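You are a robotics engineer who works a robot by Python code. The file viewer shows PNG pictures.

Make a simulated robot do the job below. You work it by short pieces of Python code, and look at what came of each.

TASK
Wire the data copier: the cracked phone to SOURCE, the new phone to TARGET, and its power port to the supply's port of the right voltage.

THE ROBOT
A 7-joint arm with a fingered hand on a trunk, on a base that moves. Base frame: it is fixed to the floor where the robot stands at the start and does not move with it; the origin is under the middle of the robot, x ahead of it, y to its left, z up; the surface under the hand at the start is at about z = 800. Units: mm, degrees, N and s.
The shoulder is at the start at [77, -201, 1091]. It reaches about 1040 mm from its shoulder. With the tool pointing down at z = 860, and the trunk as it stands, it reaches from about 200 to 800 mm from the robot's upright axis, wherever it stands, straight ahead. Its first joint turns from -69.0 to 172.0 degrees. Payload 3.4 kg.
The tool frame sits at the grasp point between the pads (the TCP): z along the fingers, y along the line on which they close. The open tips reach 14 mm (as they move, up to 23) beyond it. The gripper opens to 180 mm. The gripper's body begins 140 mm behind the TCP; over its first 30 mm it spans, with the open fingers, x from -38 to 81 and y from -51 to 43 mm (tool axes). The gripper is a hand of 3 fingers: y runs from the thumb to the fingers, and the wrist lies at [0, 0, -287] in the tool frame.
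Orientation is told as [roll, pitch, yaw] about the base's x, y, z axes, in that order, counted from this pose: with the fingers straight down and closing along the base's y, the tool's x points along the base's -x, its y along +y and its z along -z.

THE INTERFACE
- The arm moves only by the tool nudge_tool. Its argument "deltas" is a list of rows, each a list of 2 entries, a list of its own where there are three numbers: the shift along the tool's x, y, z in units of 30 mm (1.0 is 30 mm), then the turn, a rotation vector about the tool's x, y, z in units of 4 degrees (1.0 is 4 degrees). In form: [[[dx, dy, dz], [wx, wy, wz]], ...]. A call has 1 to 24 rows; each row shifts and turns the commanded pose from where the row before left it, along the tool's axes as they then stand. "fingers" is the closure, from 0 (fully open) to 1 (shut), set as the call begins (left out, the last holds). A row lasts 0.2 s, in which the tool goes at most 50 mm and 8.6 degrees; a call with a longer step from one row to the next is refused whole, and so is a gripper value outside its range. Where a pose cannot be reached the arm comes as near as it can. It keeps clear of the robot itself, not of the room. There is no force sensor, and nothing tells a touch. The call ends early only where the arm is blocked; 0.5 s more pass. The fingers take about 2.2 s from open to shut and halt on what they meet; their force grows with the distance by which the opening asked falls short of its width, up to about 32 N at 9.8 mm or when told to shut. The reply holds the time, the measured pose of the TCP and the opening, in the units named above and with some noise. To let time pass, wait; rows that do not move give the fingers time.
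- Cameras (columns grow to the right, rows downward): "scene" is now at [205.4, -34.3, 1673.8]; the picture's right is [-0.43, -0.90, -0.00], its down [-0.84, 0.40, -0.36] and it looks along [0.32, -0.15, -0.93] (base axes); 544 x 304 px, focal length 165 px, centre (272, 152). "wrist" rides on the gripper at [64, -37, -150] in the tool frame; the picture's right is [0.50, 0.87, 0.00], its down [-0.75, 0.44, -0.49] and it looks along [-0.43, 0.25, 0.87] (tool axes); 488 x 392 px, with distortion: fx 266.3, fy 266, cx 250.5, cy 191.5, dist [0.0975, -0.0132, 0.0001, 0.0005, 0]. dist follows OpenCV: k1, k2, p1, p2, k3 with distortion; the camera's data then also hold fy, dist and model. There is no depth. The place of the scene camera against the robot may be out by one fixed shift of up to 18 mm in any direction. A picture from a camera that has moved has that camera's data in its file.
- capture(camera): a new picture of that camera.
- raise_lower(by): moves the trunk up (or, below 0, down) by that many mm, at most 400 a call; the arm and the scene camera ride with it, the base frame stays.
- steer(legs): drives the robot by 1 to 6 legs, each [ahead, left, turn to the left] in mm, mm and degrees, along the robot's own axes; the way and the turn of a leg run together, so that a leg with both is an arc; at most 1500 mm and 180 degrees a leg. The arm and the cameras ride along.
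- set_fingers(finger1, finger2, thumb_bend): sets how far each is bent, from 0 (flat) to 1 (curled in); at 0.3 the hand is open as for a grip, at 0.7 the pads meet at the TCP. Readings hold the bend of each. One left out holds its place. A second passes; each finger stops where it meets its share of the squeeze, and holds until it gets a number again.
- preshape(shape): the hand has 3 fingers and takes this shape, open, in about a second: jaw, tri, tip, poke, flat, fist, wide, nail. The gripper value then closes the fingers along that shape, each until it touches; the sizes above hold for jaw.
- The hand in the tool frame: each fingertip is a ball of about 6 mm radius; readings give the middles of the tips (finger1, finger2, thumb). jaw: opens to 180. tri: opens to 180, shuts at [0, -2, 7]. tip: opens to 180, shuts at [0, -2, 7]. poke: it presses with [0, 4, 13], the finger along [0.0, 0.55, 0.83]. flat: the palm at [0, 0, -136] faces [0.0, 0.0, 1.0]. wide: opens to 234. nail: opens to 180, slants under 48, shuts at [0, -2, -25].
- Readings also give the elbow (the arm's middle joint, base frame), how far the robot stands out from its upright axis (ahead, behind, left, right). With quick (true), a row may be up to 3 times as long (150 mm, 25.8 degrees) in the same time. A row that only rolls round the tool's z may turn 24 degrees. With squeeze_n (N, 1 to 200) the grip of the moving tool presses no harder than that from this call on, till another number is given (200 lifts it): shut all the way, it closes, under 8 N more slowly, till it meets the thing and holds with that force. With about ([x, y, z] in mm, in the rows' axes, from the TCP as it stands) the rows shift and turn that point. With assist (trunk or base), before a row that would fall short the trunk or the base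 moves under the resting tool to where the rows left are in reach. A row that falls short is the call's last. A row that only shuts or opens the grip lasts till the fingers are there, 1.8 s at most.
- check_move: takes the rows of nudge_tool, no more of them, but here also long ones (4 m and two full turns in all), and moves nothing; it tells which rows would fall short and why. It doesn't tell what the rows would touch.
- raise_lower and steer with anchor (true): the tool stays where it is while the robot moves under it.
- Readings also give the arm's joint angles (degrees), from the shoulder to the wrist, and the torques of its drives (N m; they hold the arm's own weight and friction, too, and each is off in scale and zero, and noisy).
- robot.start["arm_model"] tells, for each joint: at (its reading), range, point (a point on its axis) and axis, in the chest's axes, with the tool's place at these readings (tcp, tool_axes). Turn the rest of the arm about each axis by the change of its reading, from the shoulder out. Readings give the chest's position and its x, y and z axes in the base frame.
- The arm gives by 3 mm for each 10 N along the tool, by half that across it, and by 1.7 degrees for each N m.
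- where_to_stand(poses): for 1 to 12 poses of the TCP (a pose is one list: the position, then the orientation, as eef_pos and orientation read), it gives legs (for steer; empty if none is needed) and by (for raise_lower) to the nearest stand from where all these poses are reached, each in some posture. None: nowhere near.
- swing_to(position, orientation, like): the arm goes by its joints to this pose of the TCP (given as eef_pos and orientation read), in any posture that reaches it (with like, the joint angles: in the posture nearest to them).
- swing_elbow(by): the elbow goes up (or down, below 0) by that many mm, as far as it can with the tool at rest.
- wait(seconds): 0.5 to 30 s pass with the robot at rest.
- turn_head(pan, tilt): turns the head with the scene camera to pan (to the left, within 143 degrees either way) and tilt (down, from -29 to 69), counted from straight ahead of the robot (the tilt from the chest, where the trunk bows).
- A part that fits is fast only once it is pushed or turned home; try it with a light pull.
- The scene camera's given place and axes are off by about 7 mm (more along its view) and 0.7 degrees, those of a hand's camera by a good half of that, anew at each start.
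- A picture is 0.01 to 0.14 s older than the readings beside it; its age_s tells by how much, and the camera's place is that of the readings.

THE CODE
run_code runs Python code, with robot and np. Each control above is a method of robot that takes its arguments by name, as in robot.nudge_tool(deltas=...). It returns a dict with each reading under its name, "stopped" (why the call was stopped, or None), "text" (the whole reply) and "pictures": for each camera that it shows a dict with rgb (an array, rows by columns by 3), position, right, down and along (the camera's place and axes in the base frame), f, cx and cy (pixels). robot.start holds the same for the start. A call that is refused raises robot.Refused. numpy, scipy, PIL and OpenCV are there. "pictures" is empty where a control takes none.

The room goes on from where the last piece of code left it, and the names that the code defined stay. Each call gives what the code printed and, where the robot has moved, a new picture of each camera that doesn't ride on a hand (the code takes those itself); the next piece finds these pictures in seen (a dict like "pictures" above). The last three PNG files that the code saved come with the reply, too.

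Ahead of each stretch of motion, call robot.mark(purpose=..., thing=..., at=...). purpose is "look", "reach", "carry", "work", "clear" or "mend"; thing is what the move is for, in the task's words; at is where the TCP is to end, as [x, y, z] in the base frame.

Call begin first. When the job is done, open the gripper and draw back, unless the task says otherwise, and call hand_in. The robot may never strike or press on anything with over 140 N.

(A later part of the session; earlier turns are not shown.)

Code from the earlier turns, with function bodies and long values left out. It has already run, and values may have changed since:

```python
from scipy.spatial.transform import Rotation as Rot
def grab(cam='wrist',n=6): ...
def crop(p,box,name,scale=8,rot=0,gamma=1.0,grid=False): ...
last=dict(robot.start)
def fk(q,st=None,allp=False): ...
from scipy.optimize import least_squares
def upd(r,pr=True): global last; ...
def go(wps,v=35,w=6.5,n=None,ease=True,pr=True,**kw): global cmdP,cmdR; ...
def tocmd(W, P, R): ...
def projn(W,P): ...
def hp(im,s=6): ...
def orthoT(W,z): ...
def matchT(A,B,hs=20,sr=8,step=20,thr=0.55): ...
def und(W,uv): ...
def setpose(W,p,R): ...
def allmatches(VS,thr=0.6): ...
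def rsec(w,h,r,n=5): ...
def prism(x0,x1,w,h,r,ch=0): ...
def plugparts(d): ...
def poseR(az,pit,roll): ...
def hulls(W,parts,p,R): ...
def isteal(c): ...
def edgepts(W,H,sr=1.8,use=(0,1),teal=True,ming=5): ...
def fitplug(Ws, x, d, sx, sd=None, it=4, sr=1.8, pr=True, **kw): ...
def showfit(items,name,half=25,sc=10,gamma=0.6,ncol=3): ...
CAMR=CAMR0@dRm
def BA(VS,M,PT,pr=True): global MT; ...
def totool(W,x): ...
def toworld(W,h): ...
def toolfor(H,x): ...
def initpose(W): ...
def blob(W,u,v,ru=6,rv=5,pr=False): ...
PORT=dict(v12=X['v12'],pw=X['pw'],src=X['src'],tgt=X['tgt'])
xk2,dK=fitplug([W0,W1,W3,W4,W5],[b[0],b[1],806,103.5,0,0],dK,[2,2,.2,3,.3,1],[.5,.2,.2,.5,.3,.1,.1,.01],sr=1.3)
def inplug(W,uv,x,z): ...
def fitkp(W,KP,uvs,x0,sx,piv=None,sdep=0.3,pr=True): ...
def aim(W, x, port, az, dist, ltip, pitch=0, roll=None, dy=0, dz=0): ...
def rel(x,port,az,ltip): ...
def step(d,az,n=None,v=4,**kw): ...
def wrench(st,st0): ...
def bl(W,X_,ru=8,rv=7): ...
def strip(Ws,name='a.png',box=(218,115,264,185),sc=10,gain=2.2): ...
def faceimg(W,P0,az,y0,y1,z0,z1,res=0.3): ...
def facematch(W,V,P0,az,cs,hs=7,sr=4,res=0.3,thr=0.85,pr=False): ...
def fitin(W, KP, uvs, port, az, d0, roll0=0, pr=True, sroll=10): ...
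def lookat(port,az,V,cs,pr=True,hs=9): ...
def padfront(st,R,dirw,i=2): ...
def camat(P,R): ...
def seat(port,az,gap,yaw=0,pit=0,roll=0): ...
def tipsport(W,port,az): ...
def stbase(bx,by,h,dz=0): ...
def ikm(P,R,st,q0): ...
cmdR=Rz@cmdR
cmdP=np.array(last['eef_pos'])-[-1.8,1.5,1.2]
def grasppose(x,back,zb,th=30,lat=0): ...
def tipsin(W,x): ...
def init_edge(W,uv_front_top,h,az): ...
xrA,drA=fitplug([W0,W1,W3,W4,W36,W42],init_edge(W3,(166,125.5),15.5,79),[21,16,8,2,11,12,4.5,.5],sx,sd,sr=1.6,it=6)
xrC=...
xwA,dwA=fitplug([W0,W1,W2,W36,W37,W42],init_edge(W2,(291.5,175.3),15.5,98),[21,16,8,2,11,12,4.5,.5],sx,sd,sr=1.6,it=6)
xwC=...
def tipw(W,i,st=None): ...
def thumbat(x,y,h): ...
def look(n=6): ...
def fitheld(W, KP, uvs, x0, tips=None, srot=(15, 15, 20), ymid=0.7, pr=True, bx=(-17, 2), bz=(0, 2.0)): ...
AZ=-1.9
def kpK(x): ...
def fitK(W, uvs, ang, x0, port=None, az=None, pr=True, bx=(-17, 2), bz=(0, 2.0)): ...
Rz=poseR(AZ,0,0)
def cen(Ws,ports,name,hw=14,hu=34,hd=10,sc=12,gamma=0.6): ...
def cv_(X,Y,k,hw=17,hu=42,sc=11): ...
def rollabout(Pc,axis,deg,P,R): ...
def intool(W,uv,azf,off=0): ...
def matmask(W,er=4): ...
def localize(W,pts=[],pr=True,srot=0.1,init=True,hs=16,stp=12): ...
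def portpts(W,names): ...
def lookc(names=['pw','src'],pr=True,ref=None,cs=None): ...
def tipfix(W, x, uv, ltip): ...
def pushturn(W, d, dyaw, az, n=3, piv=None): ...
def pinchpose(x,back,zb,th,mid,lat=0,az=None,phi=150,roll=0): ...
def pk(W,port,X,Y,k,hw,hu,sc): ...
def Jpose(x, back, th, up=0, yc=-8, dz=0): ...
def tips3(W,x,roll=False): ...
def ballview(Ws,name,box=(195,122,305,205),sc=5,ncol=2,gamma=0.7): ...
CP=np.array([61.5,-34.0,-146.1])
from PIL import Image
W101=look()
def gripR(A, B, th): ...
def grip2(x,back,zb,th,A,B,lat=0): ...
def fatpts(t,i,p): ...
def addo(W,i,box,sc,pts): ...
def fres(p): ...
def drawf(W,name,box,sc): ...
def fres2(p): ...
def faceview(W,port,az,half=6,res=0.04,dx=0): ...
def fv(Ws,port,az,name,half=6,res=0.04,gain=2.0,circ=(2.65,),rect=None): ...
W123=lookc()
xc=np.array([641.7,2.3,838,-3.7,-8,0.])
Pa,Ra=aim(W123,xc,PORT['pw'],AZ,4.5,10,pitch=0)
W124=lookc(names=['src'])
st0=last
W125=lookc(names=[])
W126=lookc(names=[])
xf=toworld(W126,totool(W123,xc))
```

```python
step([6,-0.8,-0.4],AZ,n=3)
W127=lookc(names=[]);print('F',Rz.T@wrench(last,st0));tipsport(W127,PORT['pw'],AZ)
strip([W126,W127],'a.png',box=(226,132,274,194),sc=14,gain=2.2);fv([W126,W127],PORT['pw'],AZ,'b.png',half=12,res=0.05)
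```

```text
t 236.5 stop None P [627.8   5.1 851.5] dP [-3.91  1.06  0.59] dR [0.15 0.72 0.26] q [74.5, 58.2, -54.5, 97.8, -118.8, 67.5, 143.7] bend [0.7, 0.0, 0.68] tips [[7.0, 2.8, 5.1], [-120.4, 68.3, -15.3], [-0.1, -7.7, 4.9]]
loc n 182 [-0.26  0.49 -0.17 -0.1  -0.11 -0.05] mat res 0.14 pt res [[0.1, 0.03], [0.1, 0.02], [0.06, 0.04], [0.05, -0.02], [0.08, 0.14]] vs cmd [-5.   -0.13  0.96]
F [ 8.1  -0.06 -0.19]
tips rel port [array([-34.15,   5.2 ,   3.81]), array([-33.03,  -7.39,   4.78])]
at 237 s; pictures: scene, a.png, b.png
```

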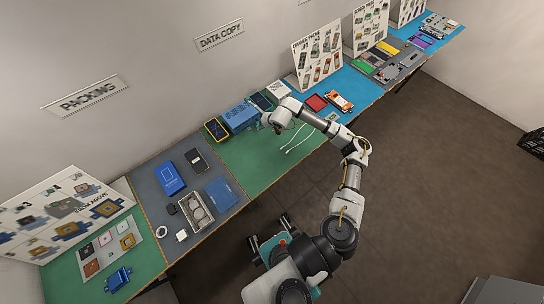

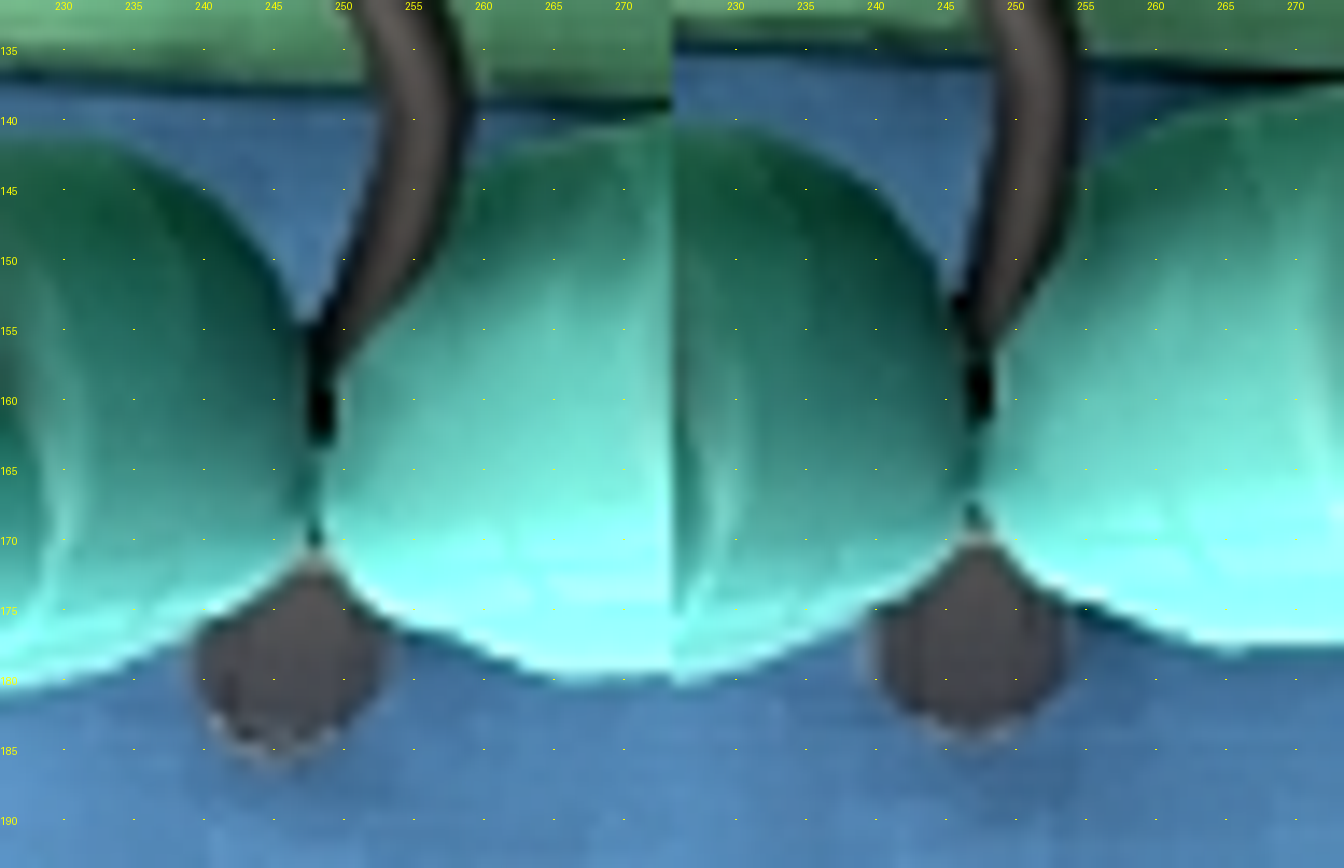

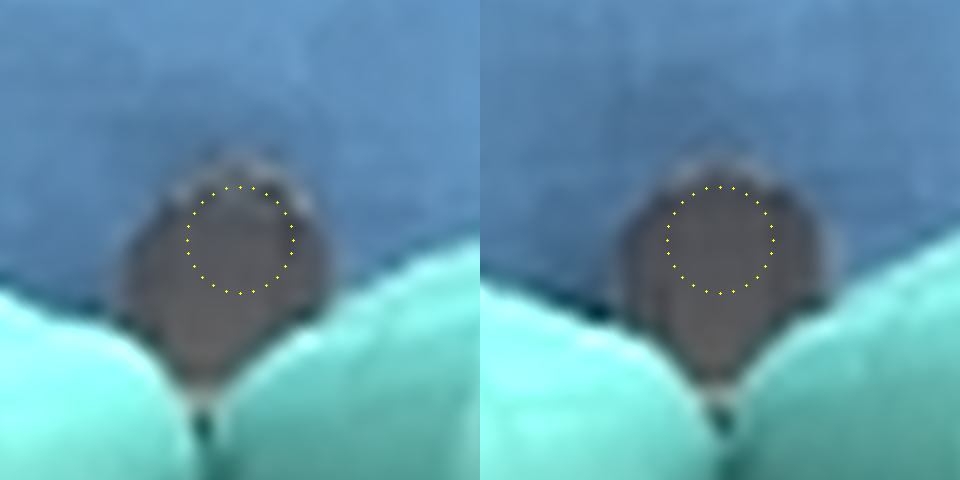

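```python
step([7,0.6,-0.3],AZ,n=3)
W128=lookc(names=[]);print('F',Rz.T@wrench(last,st0));tipsport(W128,PORT['pw'],AZ)
strip([W127,W128],'a.png',box=(226,132,274,194),sc=14,gain=2.2);fv([W127,W128],PORT['pw'],AZ,'b.png',half=12,res=0.05)
```

```text
t 237.5 stop None P [632.5   5.4 850.4] dP [-6.23  0.99 -0.21] dR [-0.04  0.74  0.05] q [74.9, 57.3, -54.6, 96.6, -119.0, 67.6, 143.2] bend [0.7, 0.0, 0.68] tips [[6.7, 3.0, 5.1], [-120.4, 68.3, -15.3], [-0.1, -7.7, 4.9]]
loc n 152 [-0.16  0.9  -0.02 -0.03 -0.19 -0.1 ] mat res 0.17 pt res [[0.13, 0.08], [0.14, -0.06], [0.16, -0.05], [0.13, -0.03], [0.16, 0.09]] vs cmd [-6.61 -0.21  1.11]
F [11.14  0.03 -0.92]
tips rel port [array([-28.5 ,   5.72,   3.9 ]), array([-27.65,  -6.91,   4.62])]
at 237 s; pictures: scene, a.png, b.png
```

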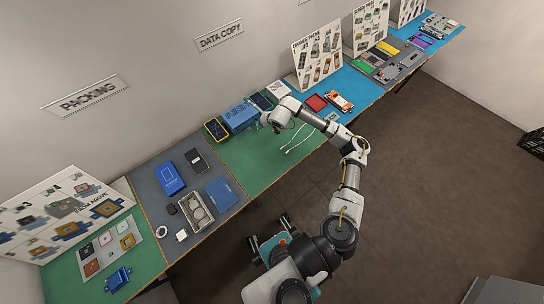

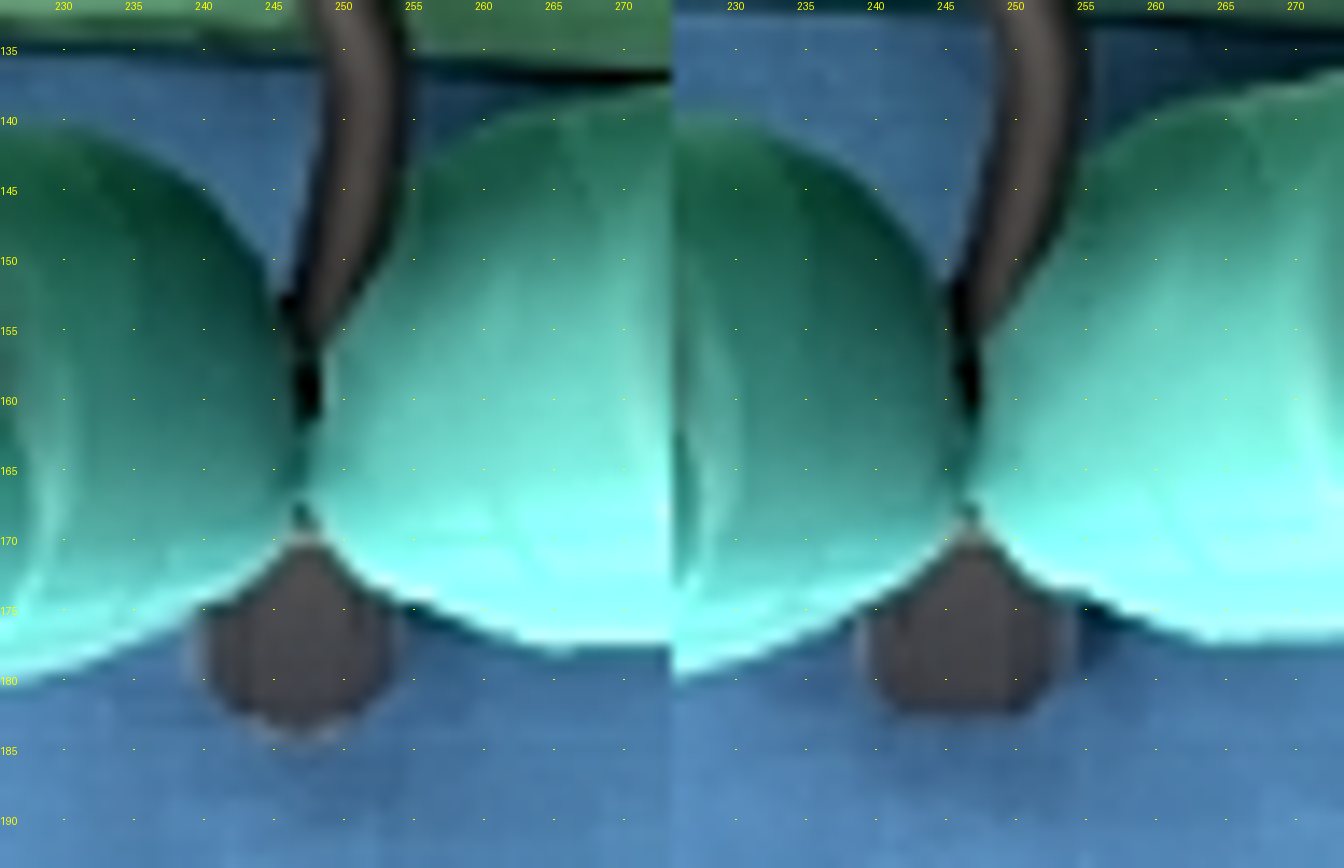

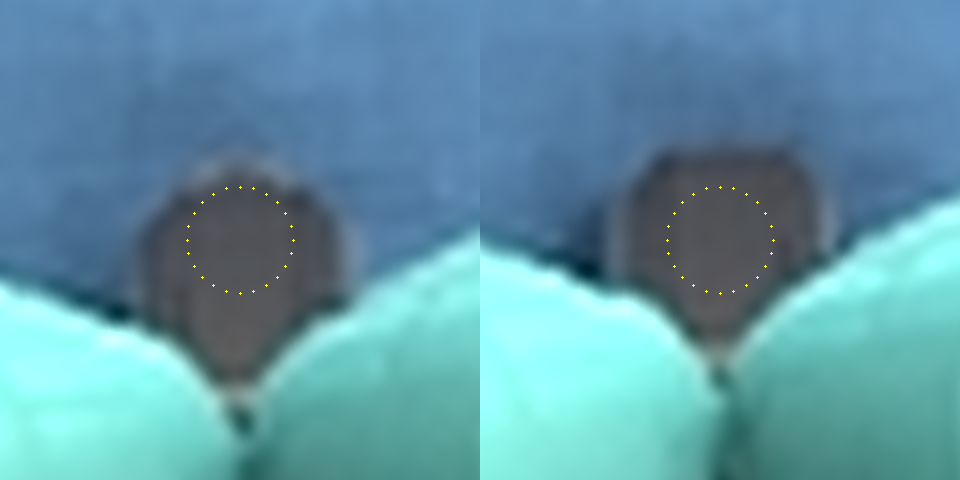

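```python
step([5,0.2,0],AZ,n=3)
W129=lookc(names=[]);print('F',Rz.T@wrench(last,st0));tipsport(W129,PORT['pw'],AZ)
strip([W128,W129],'a.png',box=(226,132,274,194),sc=14,gain=2.2);fv([W128,W129],PORT['pw'],AZ,'b.png',half=12,res=0.05)
```

```text
t 238.5 stop None P [632.4   5.9 850.3] dP [-11.33   1.45  -0.31] dR [ 0.06  1.03 -0.01] q [75.0, 56.8, -54.6, 95.9, -118.8, 67.9, 142.9] bend [0.7, 0.0, 0.67] tips [[6.6, 2.0, 5.9], [-120.4, 68.3, -15.3], [-0.1, -7.7, 4.9]]
loc n 162 [-0.14  0.64 -0.06 -0.04 -0.14 -0.08] mat res 0.17 pt res [[0.11, 0.0], [0.13, -0.01], [0.19, -0.08], [0.13, -0.02], [0.17, 0.15]] vs cmd [-10.48   0.09   1.14]
F [21.6  -1.43 -2.02]
tips rel port [array([-27.18,   5.18,   3.07]), array([-26.57,  -6.54,   4.63])]
at 239 s; pictures: scene, a.png, b.png
```

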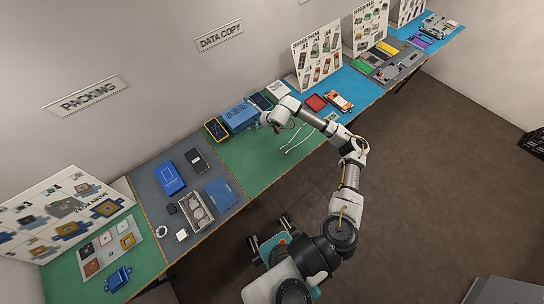

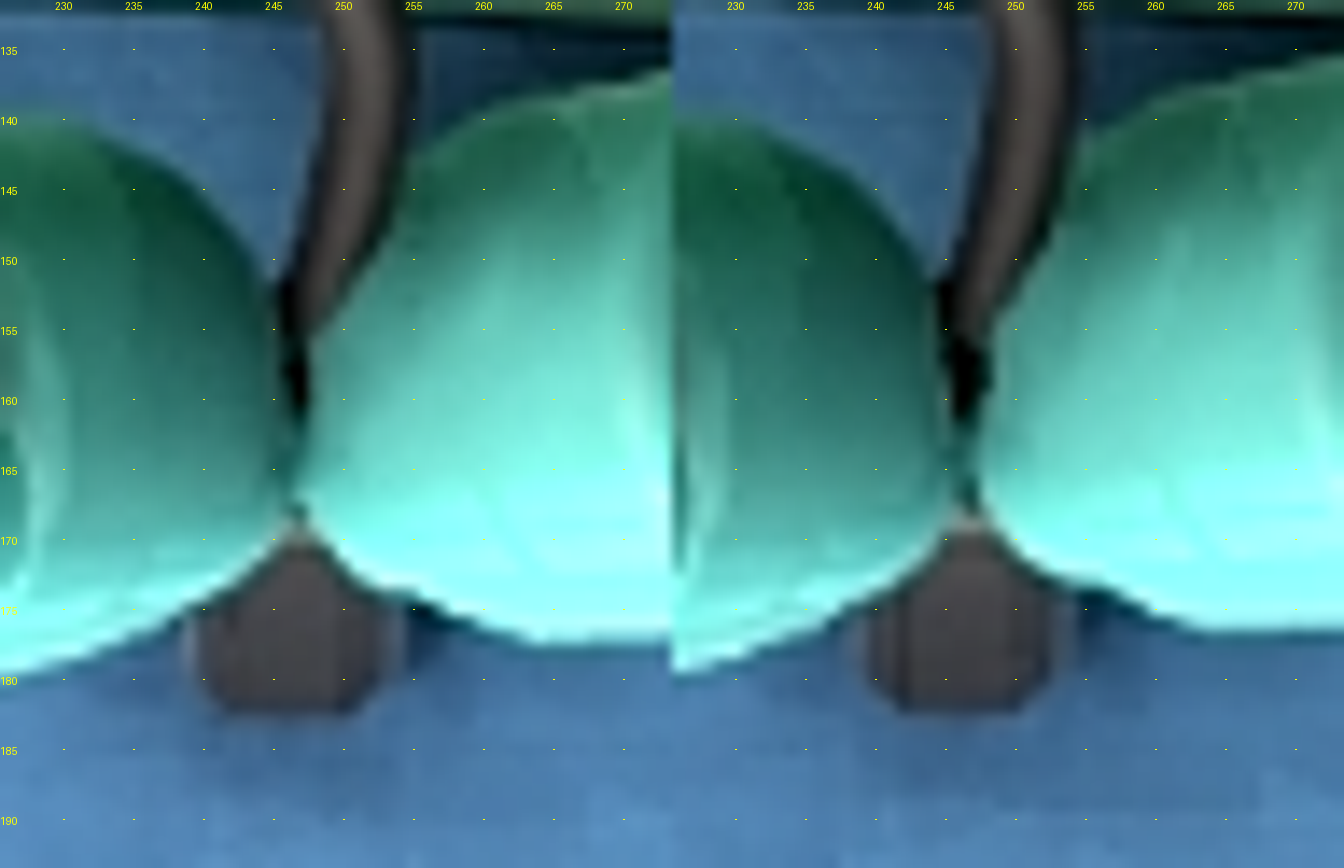

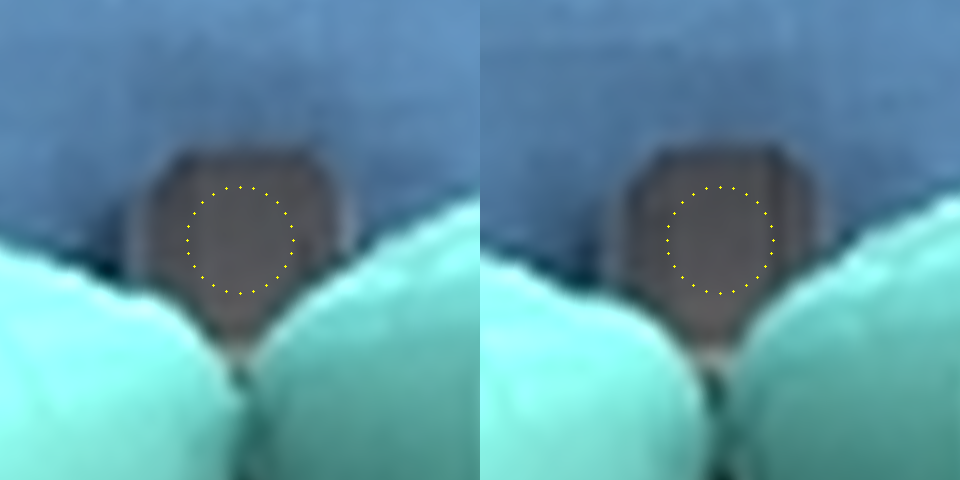

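```python
robot.mark(purpose='clear',thing='power plug in 12 V IN',at=list(map(float,cmdP+Rz@[-10,0,0])))
step([-9.5,0,0],AZ,n=3,squeeze_n=200);print('F',Rz.T@wrench(last,st0))
upd(robot.set_fingers(finger1=0.66,thumb_bend=0.66))
W130=lookc(names=['src'])
xk=np.r_[PORT['pw']-Rz@[1,0,0],AZ,0,0];xk,_=fitplug([W130],xk,dK,[2,0.4,0.3,3,3,8]);print(Rz.T@(xk[:3]-PORT['pw']))
strip([W129,W130],'a.png',box=(226,132,274,194),sc=14,gain=2.2);showfit([(W130,xk,dK)],'b.png',half=30,sc=12);print(projn(W130,kpK(xk)[0]))
```

```text
t 239.5 stop None P [632.3   6.5 850.5] dP [-1.94  1.74 -0.11] dR [0.09 0.64 0.06] q [74.5, 57.7, -54.3, 97.1, -119.1, 67.4, 143.4] bend [0.7, 0.0, 0.68] tips [[6.3, 3.0, 4.5], [-120.4, 68.3, -15.3], [0.2, -7.2, 5.1]]
F [ 3.17 -0.36  1.13]
t 240.6 stop None P [632.7   5.5 849.8] dP [-1.54  0.74 -0.81] dR [ 0.1   0.51 -0.08] q [74.5, 57.7, -54.3, 97.1, -119.1, 67.2, 143.5] bend [0.66, 0.0, 0.66] tips [[14.2, 7.6, 7.0], [-120.4, 68.3, -15.3], [0.2, -14.3, 6.7]]
loc n 159 [-0.07  0.48 -0.02 -0.01 -0.1  -0.05] mat res 0.15 pt res [[0.39, -0.12], [-0.04, -0.03], [0.03, -0.01], [0.09, -0.01], [0.07, 0.0], [0.12, 0.15]] vs cmd [-1.62 -0.25  0.32]
pose [658.3    3.63 840.96  -0.92  -2.84  -3.43] dims [20.27 10.05 10.    2.22  9.35  5.28  5.3   2.65] n [60] rms 0.35
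[-2.06  0.19 -0.09]
[[246.68 182.53]
 [247.27 171.34]
 [247.34 157.74]
 [246.18 183.9 ]]
at 241 s; pictures: scene, a.png, b.png
```

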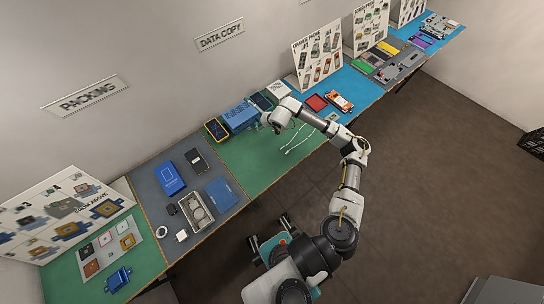

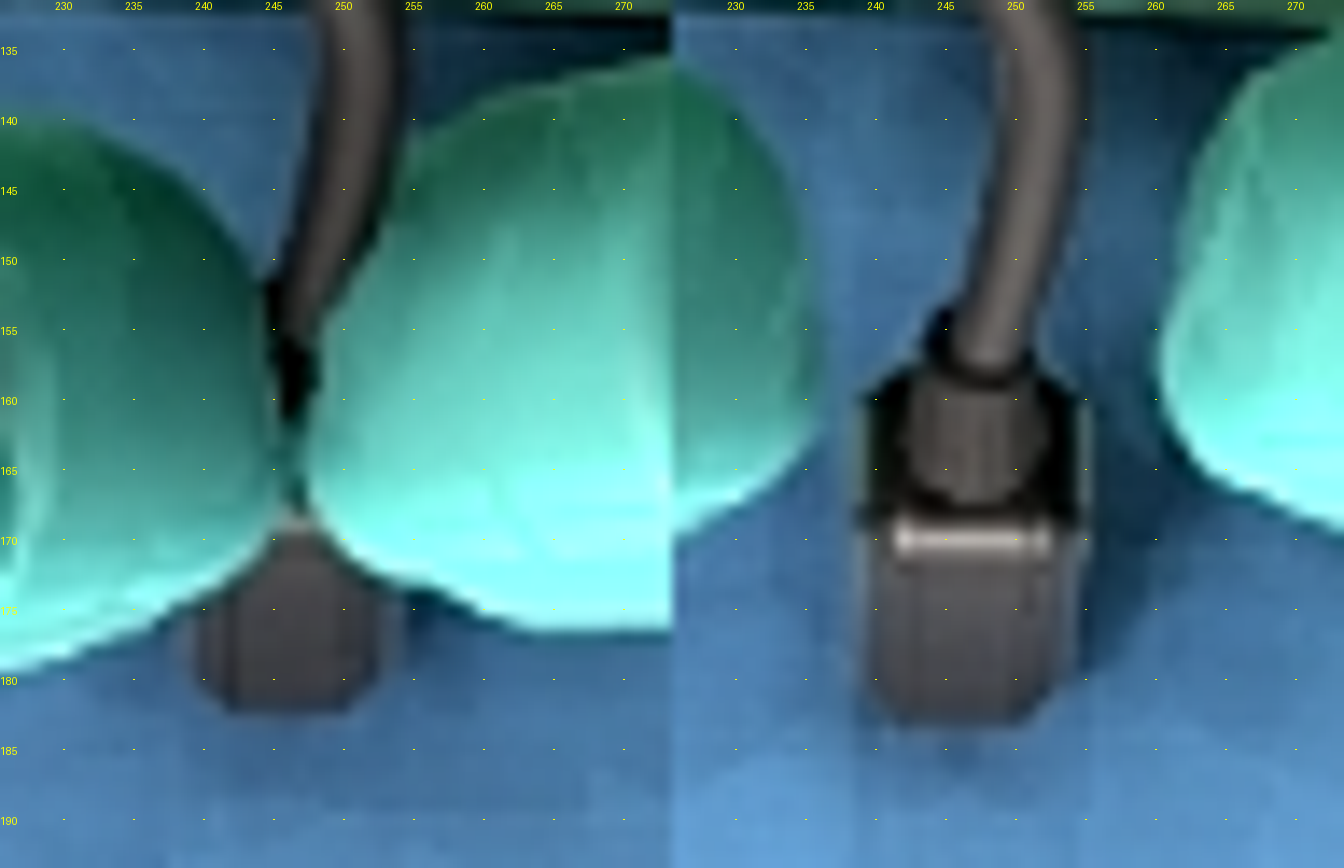

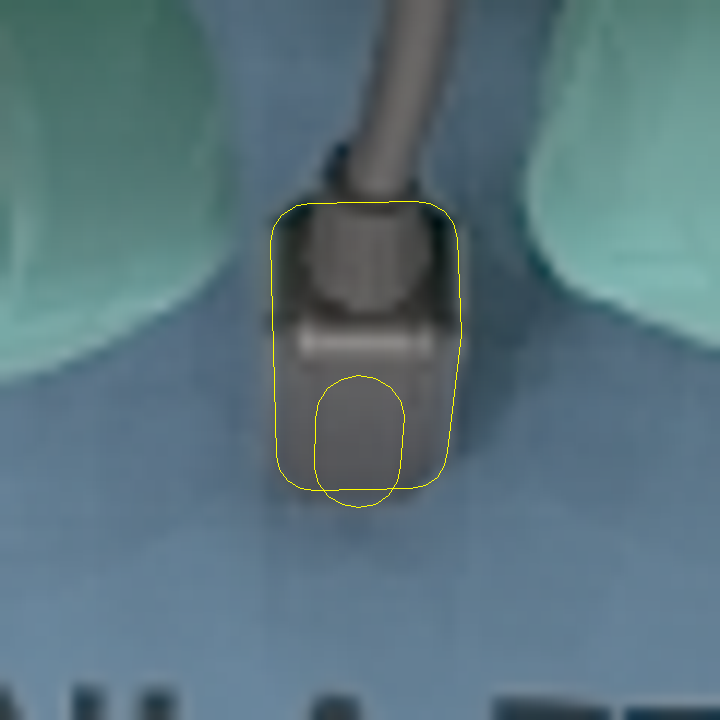

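```python
xk=fitK(W130,[(246.4,183.0),(246.9,169.9),(247.3,156.0),None],0,np.r_[PORT['pw'],AZ,0,0],port=PORT['pw'],az=AZ)
def raytool(W,u,v):
    d=und(W,np.array([[u,v]],float))[0];d=np.r_[d[:2],1] if len(d)<3 else d
    d=CAMR@d;return d/np.linalg.norm(d)
print(CP,CAMR)
crop(W101,(40,130,300,392),'a.png',scale=4,gamma=0.8,grid=20)
crop(W101,(240,100,488,392),'b.png',scale=4,gamma=0.8,grid=20)
```

```text
plug [659.07   3.45 841.04  -1.1    0.33  -2.28] res [-0.12 -0.04  0.08  0.2  -0.05 -0.14] balls [array([-28.8,  14. ,  -0.5]), array([-27.3, -11.9,  -0. ])] gap [ 1.28 -0.05  0.01]
[  61.5  -34.  -146.1] [[ 0.51 -0.75 -0.42]
 [ 0.86  0.44  0.25]
 [-0.   -0.49  0.87]]
at 241 s; pictures: a.png, b.png
```

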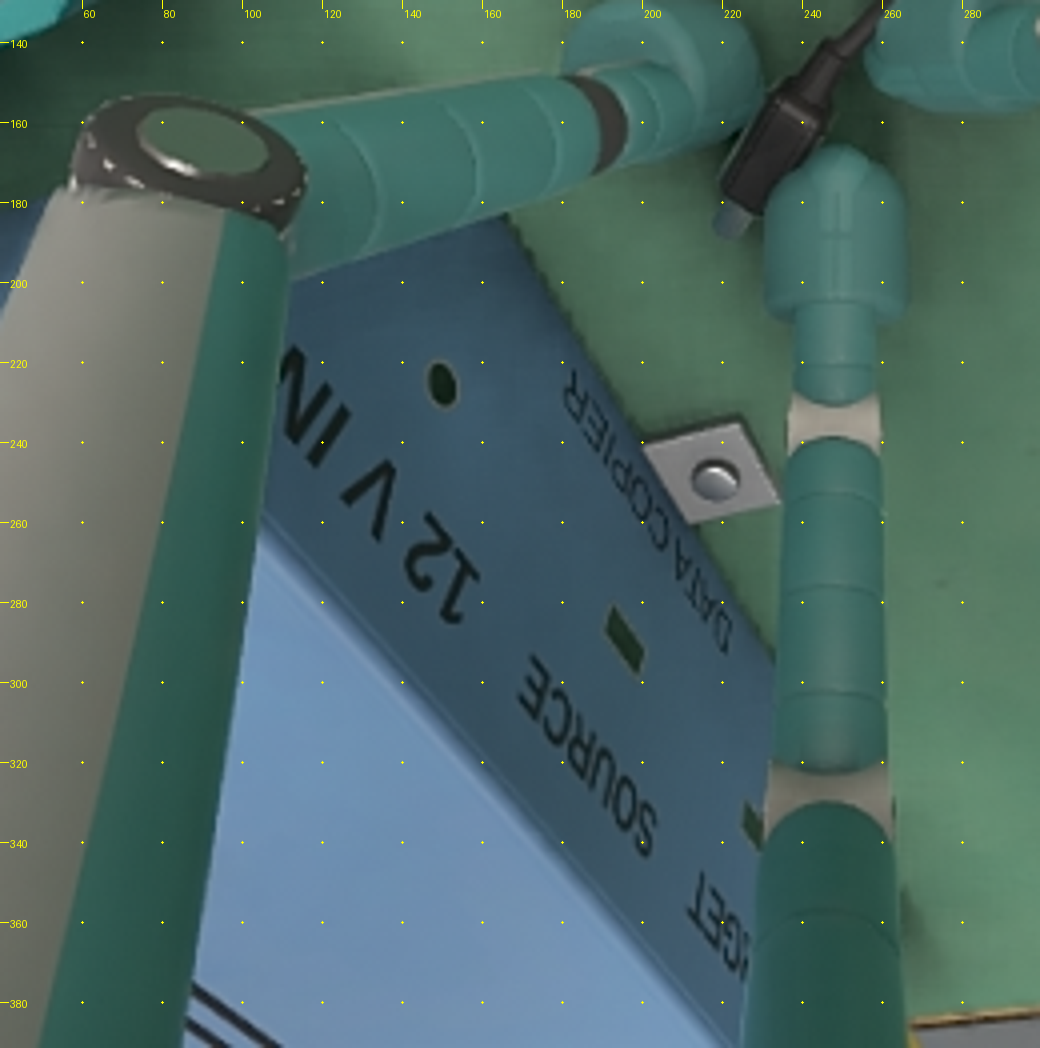

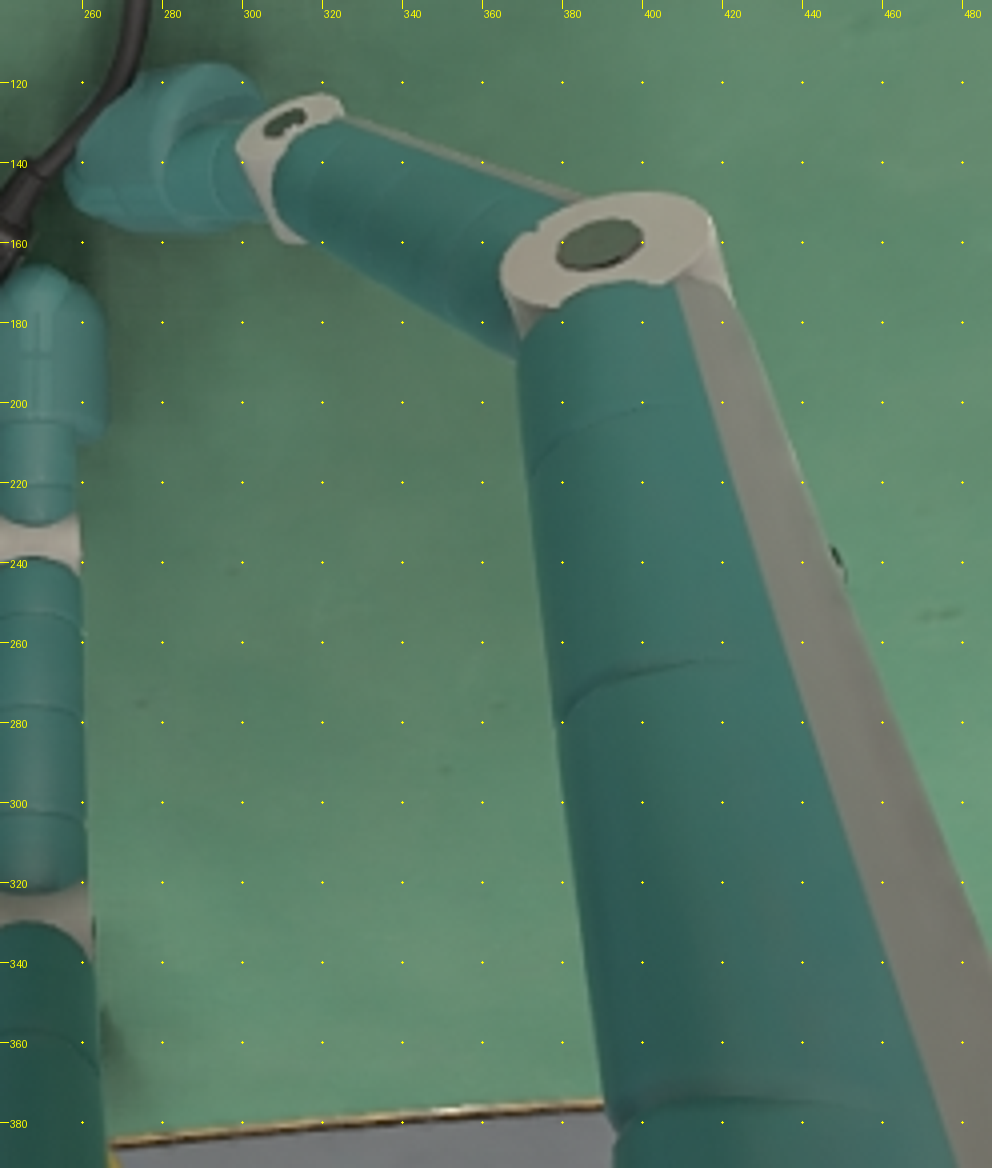

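```python
for hw in(7,8,9):
    d=raytool(W101,90,164.5);t=(hw-CP[0])/d[0];print('thumb PIP',hw,(CP+t*d).round(1),'radius',(29/266*t*np.cos(0.55)).round(1))
    e=np.array([.866,.5,0]);n=np.array([.5,-.866,0])
    W=W123
    for nm,uv in(('f1 PIP',(1146/3,523/3)),('f1 DIP',(911/3,455/3))):
        d=raytool(W,*uv);t=(hw-CP@n)/(d@n);X=CP+t*d;print(nm,(X@e).round(1),X[2].round(1))
    d=raytool(W,296/3,502/3);t=(hw-CP[0])/d[0];print('thumb PIP 123',(CP+t*d).round(1))
for nm,v,wpx in(('PIP',327,32),('DIP',235,23)):
    d=raytool(W101,247,v)
    for t in(110,120,130,140,150):
        X=CP+t*d;print(nm,t,(X@[-.866,.5,0]).round(1),X[2].round(1),'w',(wpx/266*t*(d@CAMR[:,2])).round(1))
```

```text
thumb PIP 7 [  7.  -59.3 -68.3] radius 9.1
f1 PIP 53.9 -68.3
f1 DIP 35.5 -24.1
thumb PIP 123 [  7.  -57.  -67.8]
thumb PIP 8 [  8.  -58.9 -69.7] radius 9.0
f1 PIP 53.5 -69.8
f1 DIP 35.5 -26.4
thumb PIP 123 [  8.  -56.6 -69.2]
thumb PIP 9 [  9.  -58.4 -71.1] radius 8.8
f1 PIP 53.2 -71.3
f1 DIP 35.6 -28.7
thumb PIP 123 [  9.  -56.2 -70.7]
PIP 110 20.7 -84.3 w 11.8
PIP 120 29.0 -78.7 w 12.9
PIP 130 37.3 -73.1 w 14.0
PIP 140 45.6 -67.5 w 15.1
PIP 150 53.8 -61.8 w 16.2
DIP 110 -1.6 -60.2 w 9.4
DIP 120 4.7 -52.4 w 10.2
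DIP 130 10.9 -44.6 w 11.1
DIP 140 17.1 -36.7 w 11.9
DIP 150 23.4 -28.9 w 12.8
at 241 s; pictures: none, as the robot has not moved
```

```python
def fchain(i,r):
    # spheres (centre, radius) of finger i whose tip is at radial r
    az=[30,150,270][i];e=np.array([np.cos(np.radians(az)),np.sin(np.radians(az)),0]);z=np.array([0,0,1.])
    tip=np.interp(r,[0,7,50,96,138],[4.7,6.5,11,7,-15]);dip=(np.interp(r,[0,7,96,138],[28,33,96,122]),np.interp(r,[0,7,96,138],[-24,-24,-33,-52]));pip=(np.interp(r,[0,7,96,138],[53,55,80,90]),np.interp(r,[0,7,96,138],[-67,-67,-78,-88]))
    T,D,Pp,B=r*e+tip*z,dip[0]*e+dip[1]*z,pip[0]*e+pip[1]*z,34*e-140*z
    dd=(D-T)/np.linalg.norm(D-T);nn=np.cross(np.cross(z,e),dd);nn*=np.sign(nn@e)
    S=[(T,6.5),(T+11*dd+3.5*nn,11.5),(T+17*dd+3.5*nn,11.5)]+[(D+(Pp-D)*k,8.5+k*1.5) for k in np.linspace(0,1,5)]+[(Pp+(B-Pp)*k,10+k*3) for k in np.linspace(.2,1,5)]
    return S
def handS(r1,r2,rt):
    S=fchain(0,r1)+fchain(1,r2)+fchain(2,rt)
    S+=[(np.array([0,0,z_]),50) for z_ in(-185,-230,-287)]+[(np.array([58,-33,-165.]),26)]
    return np.array([s[0] for s in S]),np.array([s[1] for s in S])
def clear(A,B,th,rho,r2=138,back=25,top=76):
    C,rad=handS(np.hypot(*B[:2]),r2,-A[1]);G=gripR(np.array(A,float),np.array(B,float),th);m=(np.array(A)+B)/2
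    X=(C-m)@G@Rot.from_euler('x',rho,degrees=True).as_matrix().T+[-back-1,0,40]
    cm=X[:,2]-rad;k=cm.argmin();db=np.hypot(np.maximum(-X[:,0],0),np.maximum(X[:,2]-top,0))-rad;kb=db.argmin()
    return cm[k].round(1),k,X[k].round(),db[kb].round(1),kb,X[kb].round()
for nm,A,B in(('150',[0,-8.5,6],[7.4,4.3,6]),('165',[0,-11.5,6.5],[3.8,3.2,5.2]),('178',[0,-11,6.5],[0.6,4.5,4.8])):
    for th in(15,30,40):
        for rho in(60,70,75,80,85): print(nm,th,rho,clear(A,B,th,rho))
```

```text
150 15 60 (np.float64(15.8), np.int64(28), array([-35., -16.,  27.]), np.float64(-11.2), np.int64(14), array([ 99., -63.,  76.]))
150 15 70 (np.float64(6.4), np.int64(33), array([-70., -76.,  16.]), np.float64(-11.5), np.int64(14), array([ 99., -68.,  65.]))
150 15 75 (np.float64(-0.1), np.int64(33), array([-70., -73.,  10.]), np.float64(-11.5), np.int64(14), array([ 99., -70.,  59.]))
150 15 80 (np.float64(-6.3), np.int64(33), array([-70., -70.,   4.]), np.float64(-11.5), np.int64(14), array([ 99., -72.,  53.]))
150 15 85 (np.float64(-12.3), np.int64(33), array([-70., -67.,  -2.]), np.float64(-11.5), np.int64(14), array([ 99., -72.,  46.]))
150 30 60 (np.float64(12.3), np.int64(33), array([-86., -65.,  22.]), np.float64(5.1), np.int64(14), array([ 73., -91.,  93.]))
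150 30 70 (np.float64(1.2), np.int64(33), array([-86., -61.,  11.]), np.float64(-11.5), np.int64(14), array([ 73., -99.,  76.]))
150 30 75 (np.float64(-4.0), np.int64(33), array([-86., -59.,   6.]), np.float64(-11.5), np.int64(14), array([  73., -102.,   67.]))
150 30 80 (np.float64(-9.0), np.int64(33), array([-86., -55.,   1.]), np.float64(-11.5), np.int64(14), array([  73., -104.,   58.]))
150 30 85 (np.float64(-13.7), np.int64(33), array([-86., -52.,  -4.]), np.float64(-11.5), np.int64(14), array([  73., -105.,   49.]))
150 40 60 (np.float64(6.5), np.int64(33), array([-94., -55.,  17.]), np.float64(13.2), np.int64(14), array([  53., -105.,  101.]))
150 40 70 (np.float64(-2.7), np.int64(33), array([-94., -50.,   7.]), np.float64(-6.0), np.int64(14), array([  53., -114.,   81.]))
150 40 75 (np.float64(-7.0), np.int64(33), array([-94., -47.,   3.]), np.float64(-11.5), np.int64(14), array([  53., -117.,   71.]))
150 40 80 (np.float64(-11.0), np.int64(33), array([-94., -44.,  -1.]), np.float64(-11.5), np.int64(14), array([  53., -120.,   61.]))
150 40 85 (np.float64(-14.7), np.int64(33), array([-94., -40.,  -5.]), np.float64(-11.5), np.int64(14), array([  53., -121.,   50.]))
165 15 60 (np.float64(16.9), np.int64(28), array([-32., -19.,  28.]), np.float64(18.5), np.int64(27), array([-30., -13.,  29.]))
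165 15 70 (np.float64(12.9), np.int64(33), array([-56., -83.,  23.]), np.float64(13.5), np.int64(14), array([ 98., -43., 101.]))
165 15 75 (np.float64(5.8), np.int64(33), array([-56., -81.,  16.]), np.float64(9.6), np.int64(14), array([ 98., -48.,  97.]))
165 15 80 (np.float64(-1.2), np.int64(33), array([-56., -79.,   9.]), np.float64(4.1), np.int64(23), array([  -1., -126.,   92.]))
165 15 85 (np.float64(-8.0), np.int64(33), array([-56., -76.,   2.]), np.float64(-7.0), np.int64(23), array([  -1., -130.,   81.]))
165 30 60 (np.float64(15.9), np.int64(28), array([-35., -17.,  27.]), np.float64(19.3), np.int64(26), array([-26.,  -3.,  33.]))
165 30 70 (np.float64(9.3), np.int64(33), array([-74., -73.,  19.]), np.float64(19.3), np.int64(26), array([-26.,  -2.,  33.]))
165 30 75 (np.float64(3.0), np.int64(33), array([-74., -71.,  13.]), np.float64(17.6), np.int64(14), array([ 77., -78., 105.]))
165 30 80 (np.float64(-3.1), np.int64(33), array([-74., -68.,   7.]), np.float64(10.1), np.int64(21), array([  -8., -120.,   95.]))
165 30 85 (np.float64(-8.9), np.int64(33), array([-74., -65.,   1.]), np.float64(0.1), np.int64(20), array([   7., -120.,   86.]))
165 40 60 (np.float64(15.1), np.int64(28), array([-36., -16.,  27.]), np.float64(19.2), np.int64(26), array([-26.,  -4.,  33.]))
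165 40 70 (np.float64(6.0), np.int64(33), array([-84., -64.,  16.]), np.float64(19.2), np.int64(26), array([-26.,  -2.,  33.]))
165 40 75 (np.float64(0.5), np.int64(33), array([-84., -62.,  11.]), np.float64(19.2), np.int64(26), array([-26.,  -2.,  33.]))
165 40 80 (np.float64(-4.8), np.int64(33), array([-84., -59.,   5.]), np.float64(12.9), np.int64(19), array([  -4., -117.,   98.]))
165 40 85 (np.float64(-9.8), np.int64(33), array([-84., -56.,   0.]), np.float64(2.8), np.int64(19), array([  -4., -122.,   88.]))
178 15 60 (np.float64(17.1), np.int64(28), array([-30., -20.,  29.]), np.float64(16.6), np.int64(27), array([-28., -14.,  29.]))
178 15 70 (np.float64(13.8), np.int64(28), array([-30., -18.,  25.]), np.float64(16.6), np.int64(27), array([-28., -12.,  27.]))
178 15 75 (np.float64(6.5), np.int64(33), array([-48., -84.,  16.]), np.float64(16.6), np.int64(27), array([-28., -11.,  26.]))
178 15 80 (np.float64(-0.8), np.int64(33), array([-48., -82.,   9.]), np.float64(16.6), np.int64(27), array([-28., -10.,  25.]))
178 15 85 (np.float64(-7.8), np.int64(33), array([-48., -79.,   2.]), np.float64(8.0), np.int64(23), array([  -8., -125.,   94.]))
178 30 60 (np.float64(16.4), np.int64(28), array([-32., -19.,  28.]), np.float64(18.3), np.int64(27), array([-30., -13.,  29.]))
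178 30 70 (np.float64(11.1), np.int64(33), array([-66., -78.,  21.]), np.float64(18.3), np.int64(27), array([-30., -11.,  26.]))
178 30 75 (np.float64(4.4), np.int64(33), array([-66., -77.,  14.]), np.float64(18.3), np.int64(27), array([-30., -10.,  25.]))
178 30 80 (np.float64(-2.2), np.int64(33), array([-66., -74.,   8.]), np.float64(18.3), np.int64(27), array([-30.,  -9.,  25.]))
178 30 85 (np.float64(-8.5), np.int64(33), array([-66., -71.,   1.]), np.float64(18.3), np.int64(27), array([-30.,  -7.,  24.]))
178 40 60 (np.float64(15.8), np.int64(28), array([-34., -18.,  27.]), np.float64(19.2), np.int64(26), array([-26.,  -4.,  33.]))
178 40 70 (np.float64(8.4), np.int64(33), array([-77., -71.,  18.]), np.float64(19.2), np.int64(26), array([-26.,  -2.,  33.]))
178 40 75 (np.float64(2.3), np.int64(33), array([-77., -69.,  12.]), np.float64(19.2), np.int64(26), array([-26.,  -2.,  32.]))
178 40 80 (np.float64(-3.6), np.int64(33), array([-77., -66.,   6.]), np.float64(19.2), np.int64(26), array([-26.,  -1.,  32.]))
178 40 85 (np.float64(-9.2), np.int64(33), array([-77., -63.,   1.]), np.float64(19.2), np.int64(26), array([-26.,  -0.,  32.]))
at 241 s; pictures: none, as the robot has not moved
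```

```python
A165,B165=np.array([0,-11.5,6.5]),np.array([3.8,3.2,5.2])
def hpose(G,az,th,rho,A=A165,B=B165):
    R=poseR(az,0,rho)@gripR(A,B,th).T;return np.array(G,float)-R@((A+B)/2),R
PORT['yel']=np.array([667,232,840.])
def allposes(th=30):
    D={}
    for k in('yel','tgt','src','teal'):
        D[k]=hpose(PORT[k]-Rz@[25,0,0],AZ,th,75);D[k+'_']=hpose(PORT[k]-Rz@[60,0,-15],AZ,th,75)
    for k,xx in(('rA',xrA),('rC',xrC),('wA',xwA),('wC',xwC)):
        D[k]=hpose(xx[:3]-poseR(xx[3],0,0)@[25,0,-2],xx[3],th,-15)
    return D
def stfor(bx,by,hd,dz=0):
    st=dict(last);b=np.array(last['robot x, y, heading']);Q=poseR(hd-b[2],0,0)
    st['chest position']=list(np.array([bx,by,0])+Q@(np.array(last['chest position'])-[b[0],b[1],0])+[0,0,dz]);st['chest axes']=(np.array(last['chest axes'])@Q.T).tolist();return st
def evalbase(bx,by,hd,D,pr=False,dz=0):
    st=stfor(bx,by,hd,dz);o=[]
    for k,(P,R) in D.items():
        best=None
        for q0 in([75,58,-54,97,-119,67,143],[75,58,-54,90,-60,80,30],[90,40,-70,90,-150,90,100]):
            q,e,m=ikm(P,R,st,np.array(q0,float))
            if best is None or (e<1,m)>(best[1]<1,best[2]): best=(q,e,m)
            if e<1 and m>15: break
        o.append(best[2] if best[1]<1 else -best[1])
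        if pr: print(k,best[0].round(),round(best[1],1),round(best[2]),'elbow',fk(best[0],st,True)[2][3].round(),'wrist',(P-R[:,2]*287).round())
    return np.round(o)
D=allposes();evalbase(-62.5,399.6,-10.1,D,True)
```

```text
yel [32.  7.  7. 51.  7. 51. 19.] 513.5 0 elbow [135. 107. 748.] wrist [492.  -1. 933.]
yel_ [32.  7.  7. 51.  7. 51. 19.] 517.6 0 elbow [135. 107. 748.] wrist [457.   0. 948.]
tgt [32.  7.  7. 51.  7. 51. 19.] 438.6 0 elbow [139. 107. 750.] wrist [ 490. -105.  934.]
tgt_ [32.  7.  7. 51.  7. 51. 19.] 443.3 0 elbow [138. 107. 750.] wrist [ 455. -104.  949.]
src [33.  7.  7. 51.  7. 51. 19.] 400.2 0 elbow [140. 106. 751.] wrist [ 487. -168.  935.]
src_ [33.  7.  7. 51.  7. 51. 19.] 405.4 0 elbow [140. 106. 751.] wrist [ 452. -166.  950.]
teal [36.  7.  7. 51.  7. 40. 12.] 332.7 0 elbow [160. 103. 762.] wrist [ 482. -332.  934.]
teal_ [33.  7.  7. 51.  7. 51. 20.] 341.1 0 elbow [145. 106. 753.] wrist [ 447. -331.  949.]
rA [24. 23.  7. 51.  7. 51.  7.] 560.3 0 elbow [ 62.  15. 757.] wrist [ 393. -186. 1048.]
rC [27. 20.  7. 51.  7. 51.  7.] 557.1 0 elbow [ 84.  31. 755.] wrist [ 434. -191. 1047.]
wA [16. 30.  7. 51.  7. 51.  7.] 622.1 0 elbow [  4. -19. 767.] wrist [ 305. -165. 1050.]
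wC [21. 24.  7. 51.  7. 51.  7.] 617.5 0 elbow [ 44.  16. 753.] wrist [ 342. -156. 1048.]
at 241 s; pictures: none, as the robot has not moved
```

```python
_rg=np.array(robot.start['arm_model']['range'])
def ikm(P,R,st,q0):
    lo_,hi_=_rg[:,0],_rg[:,1];mid=(lo_+hi_)/2;hf=(hi_-lo_)/2
    def f(q):
        p,r=fk(q,st); return np.r_[p-P,200*Rot.from_matrix(r@R.T).as_rotvec(),3*((q-mid)/hf)**6]
    s=least_squares(f,np.clip(q0,lo_+1,hi_-1),bounds=(lo_,hi_),max_nfev=40); return s.x,np.linalg.norm(s.fun[:6]),np.minimum(s.x-lo_,hi_-s.x).min()
lo,hi=_rg[:,0],_rg[:,1]
print(fk(last['joint angles'],last)[0],last['eef_pos'])
evalbase(-62.5,399.6,-10.1,D,True)
```

```text
[629.86   8.83 853.74] [632.7, 5.5, 849.8]
yel [ 58.  47. -57.  82. -51.  40. 112.] 0.0 60 elbow [ 151. -109.  913.] wrist [492.  -1. 933.]
yel_ [ 55.  51. -54.  90. -53.  39. 116.] 0.0 54 elbow [ 123. -126.  918.] wrist [457.   0. 948.]
tgt [ 56.  50. -51.  73. -44.  53. 103.] 0.0 62 elbow [ 132. -124.  921.] wrist [ 490. -105.  934.]
tgt_ [ 52.  55. -47.  81. -46.  51. 107.] 0.0 63 elbow [  99. -140.  925.] wrist [ 455. -104.  949.]
src [ 57.  51. -48.  64. -43.  61.  99.] 0.0 54 elbow [ 131. -127.  926.] wrist [ 487. -168.  935.]
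src_ [ 51.  55. -41.  73. -45.  60. 103.] 0.0 55 elbow [  96. -140.  924.] wrist [ 452. -166.  950.]
teal [ 81.  47. -98.  24.  -2.  85.  76.] 0.1 22 elbow [ 196. -118.  995.] wrist [ 482. -332.  934.]
teal_ [ 73.  57. -75.  40. -20.  80.  83.] 0.0 35 elbow [ 137. -150.  990.] wrist [ 447. -331.  949.]
rA [ 77.  75. -72.  83. -65.  64.  10.] 0.0 51 elbow [  35. -193. 1051.] wrist [ 393. -186. 1048.]
rC [ 79.  69. -71.  74. -66.  67.   8.] 0.0 48 elbow [  77. -183. 1039.] wrist [ 434. -191. 1047.]
wA [ 62.  89. -62. 100. -58.  66.  -4.] 0.0 44 elbow [ -50. -198. 1080.] wrist [ 305. -165. 1050.]
wC [ 74.  83. -72.  96. -61.  67.  -1.] 0.0 48 elbow [ -13. -198. 1065.] wrist [ 342. -156. 1048.]
at 241 s; pictures: none, as the robot has not moved
```

```python
Ph,Rh=hpose(xrA[:3]-poseR(xrA[3],0,0)@[25,0,-62],xrA[3],30,-12)
robot.mark(purpose='reach',thing='large plug of the red cable (for TARGET)',at=list(map(float,Ph-[0,0,58])))
go([(cmdP+[-10,0,30],cmdR),(Ph,Rh)],v=28,w=7)
W131=look();localize(W131)
Image.fromarray(W131['rgb'].astype(np.uint8)).resize((1464,1176),Image.LANCZOS).save('b.png')
S=grab('scene',4);crop(S,(190,70,350,190),'a.png',scale=8)
```

```text
t 244.4 stop None P [500.3 -58.3 876.3] dP [-2.97  1.91  1.08] dR [ 0.03  0.09 -0.07] q [69.2, 70.4, -48.5, 81.8, -74.1, 80.4, 18.6] bend [0.66, 0.0, 0.66] tips [[14.2, 7.6, 7.0], [-120.4, 68.3, -15.3], [0.2, -14.3, 6.7]]
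loc n 826 [ 0.64  1.52 -0.89 -0.01 -0.31  0.09] mat res 0.08 pt res [] vs cmd [-0.87  0.7   0.95]
at 244 s; pictures: scene, b.png, a.png
```

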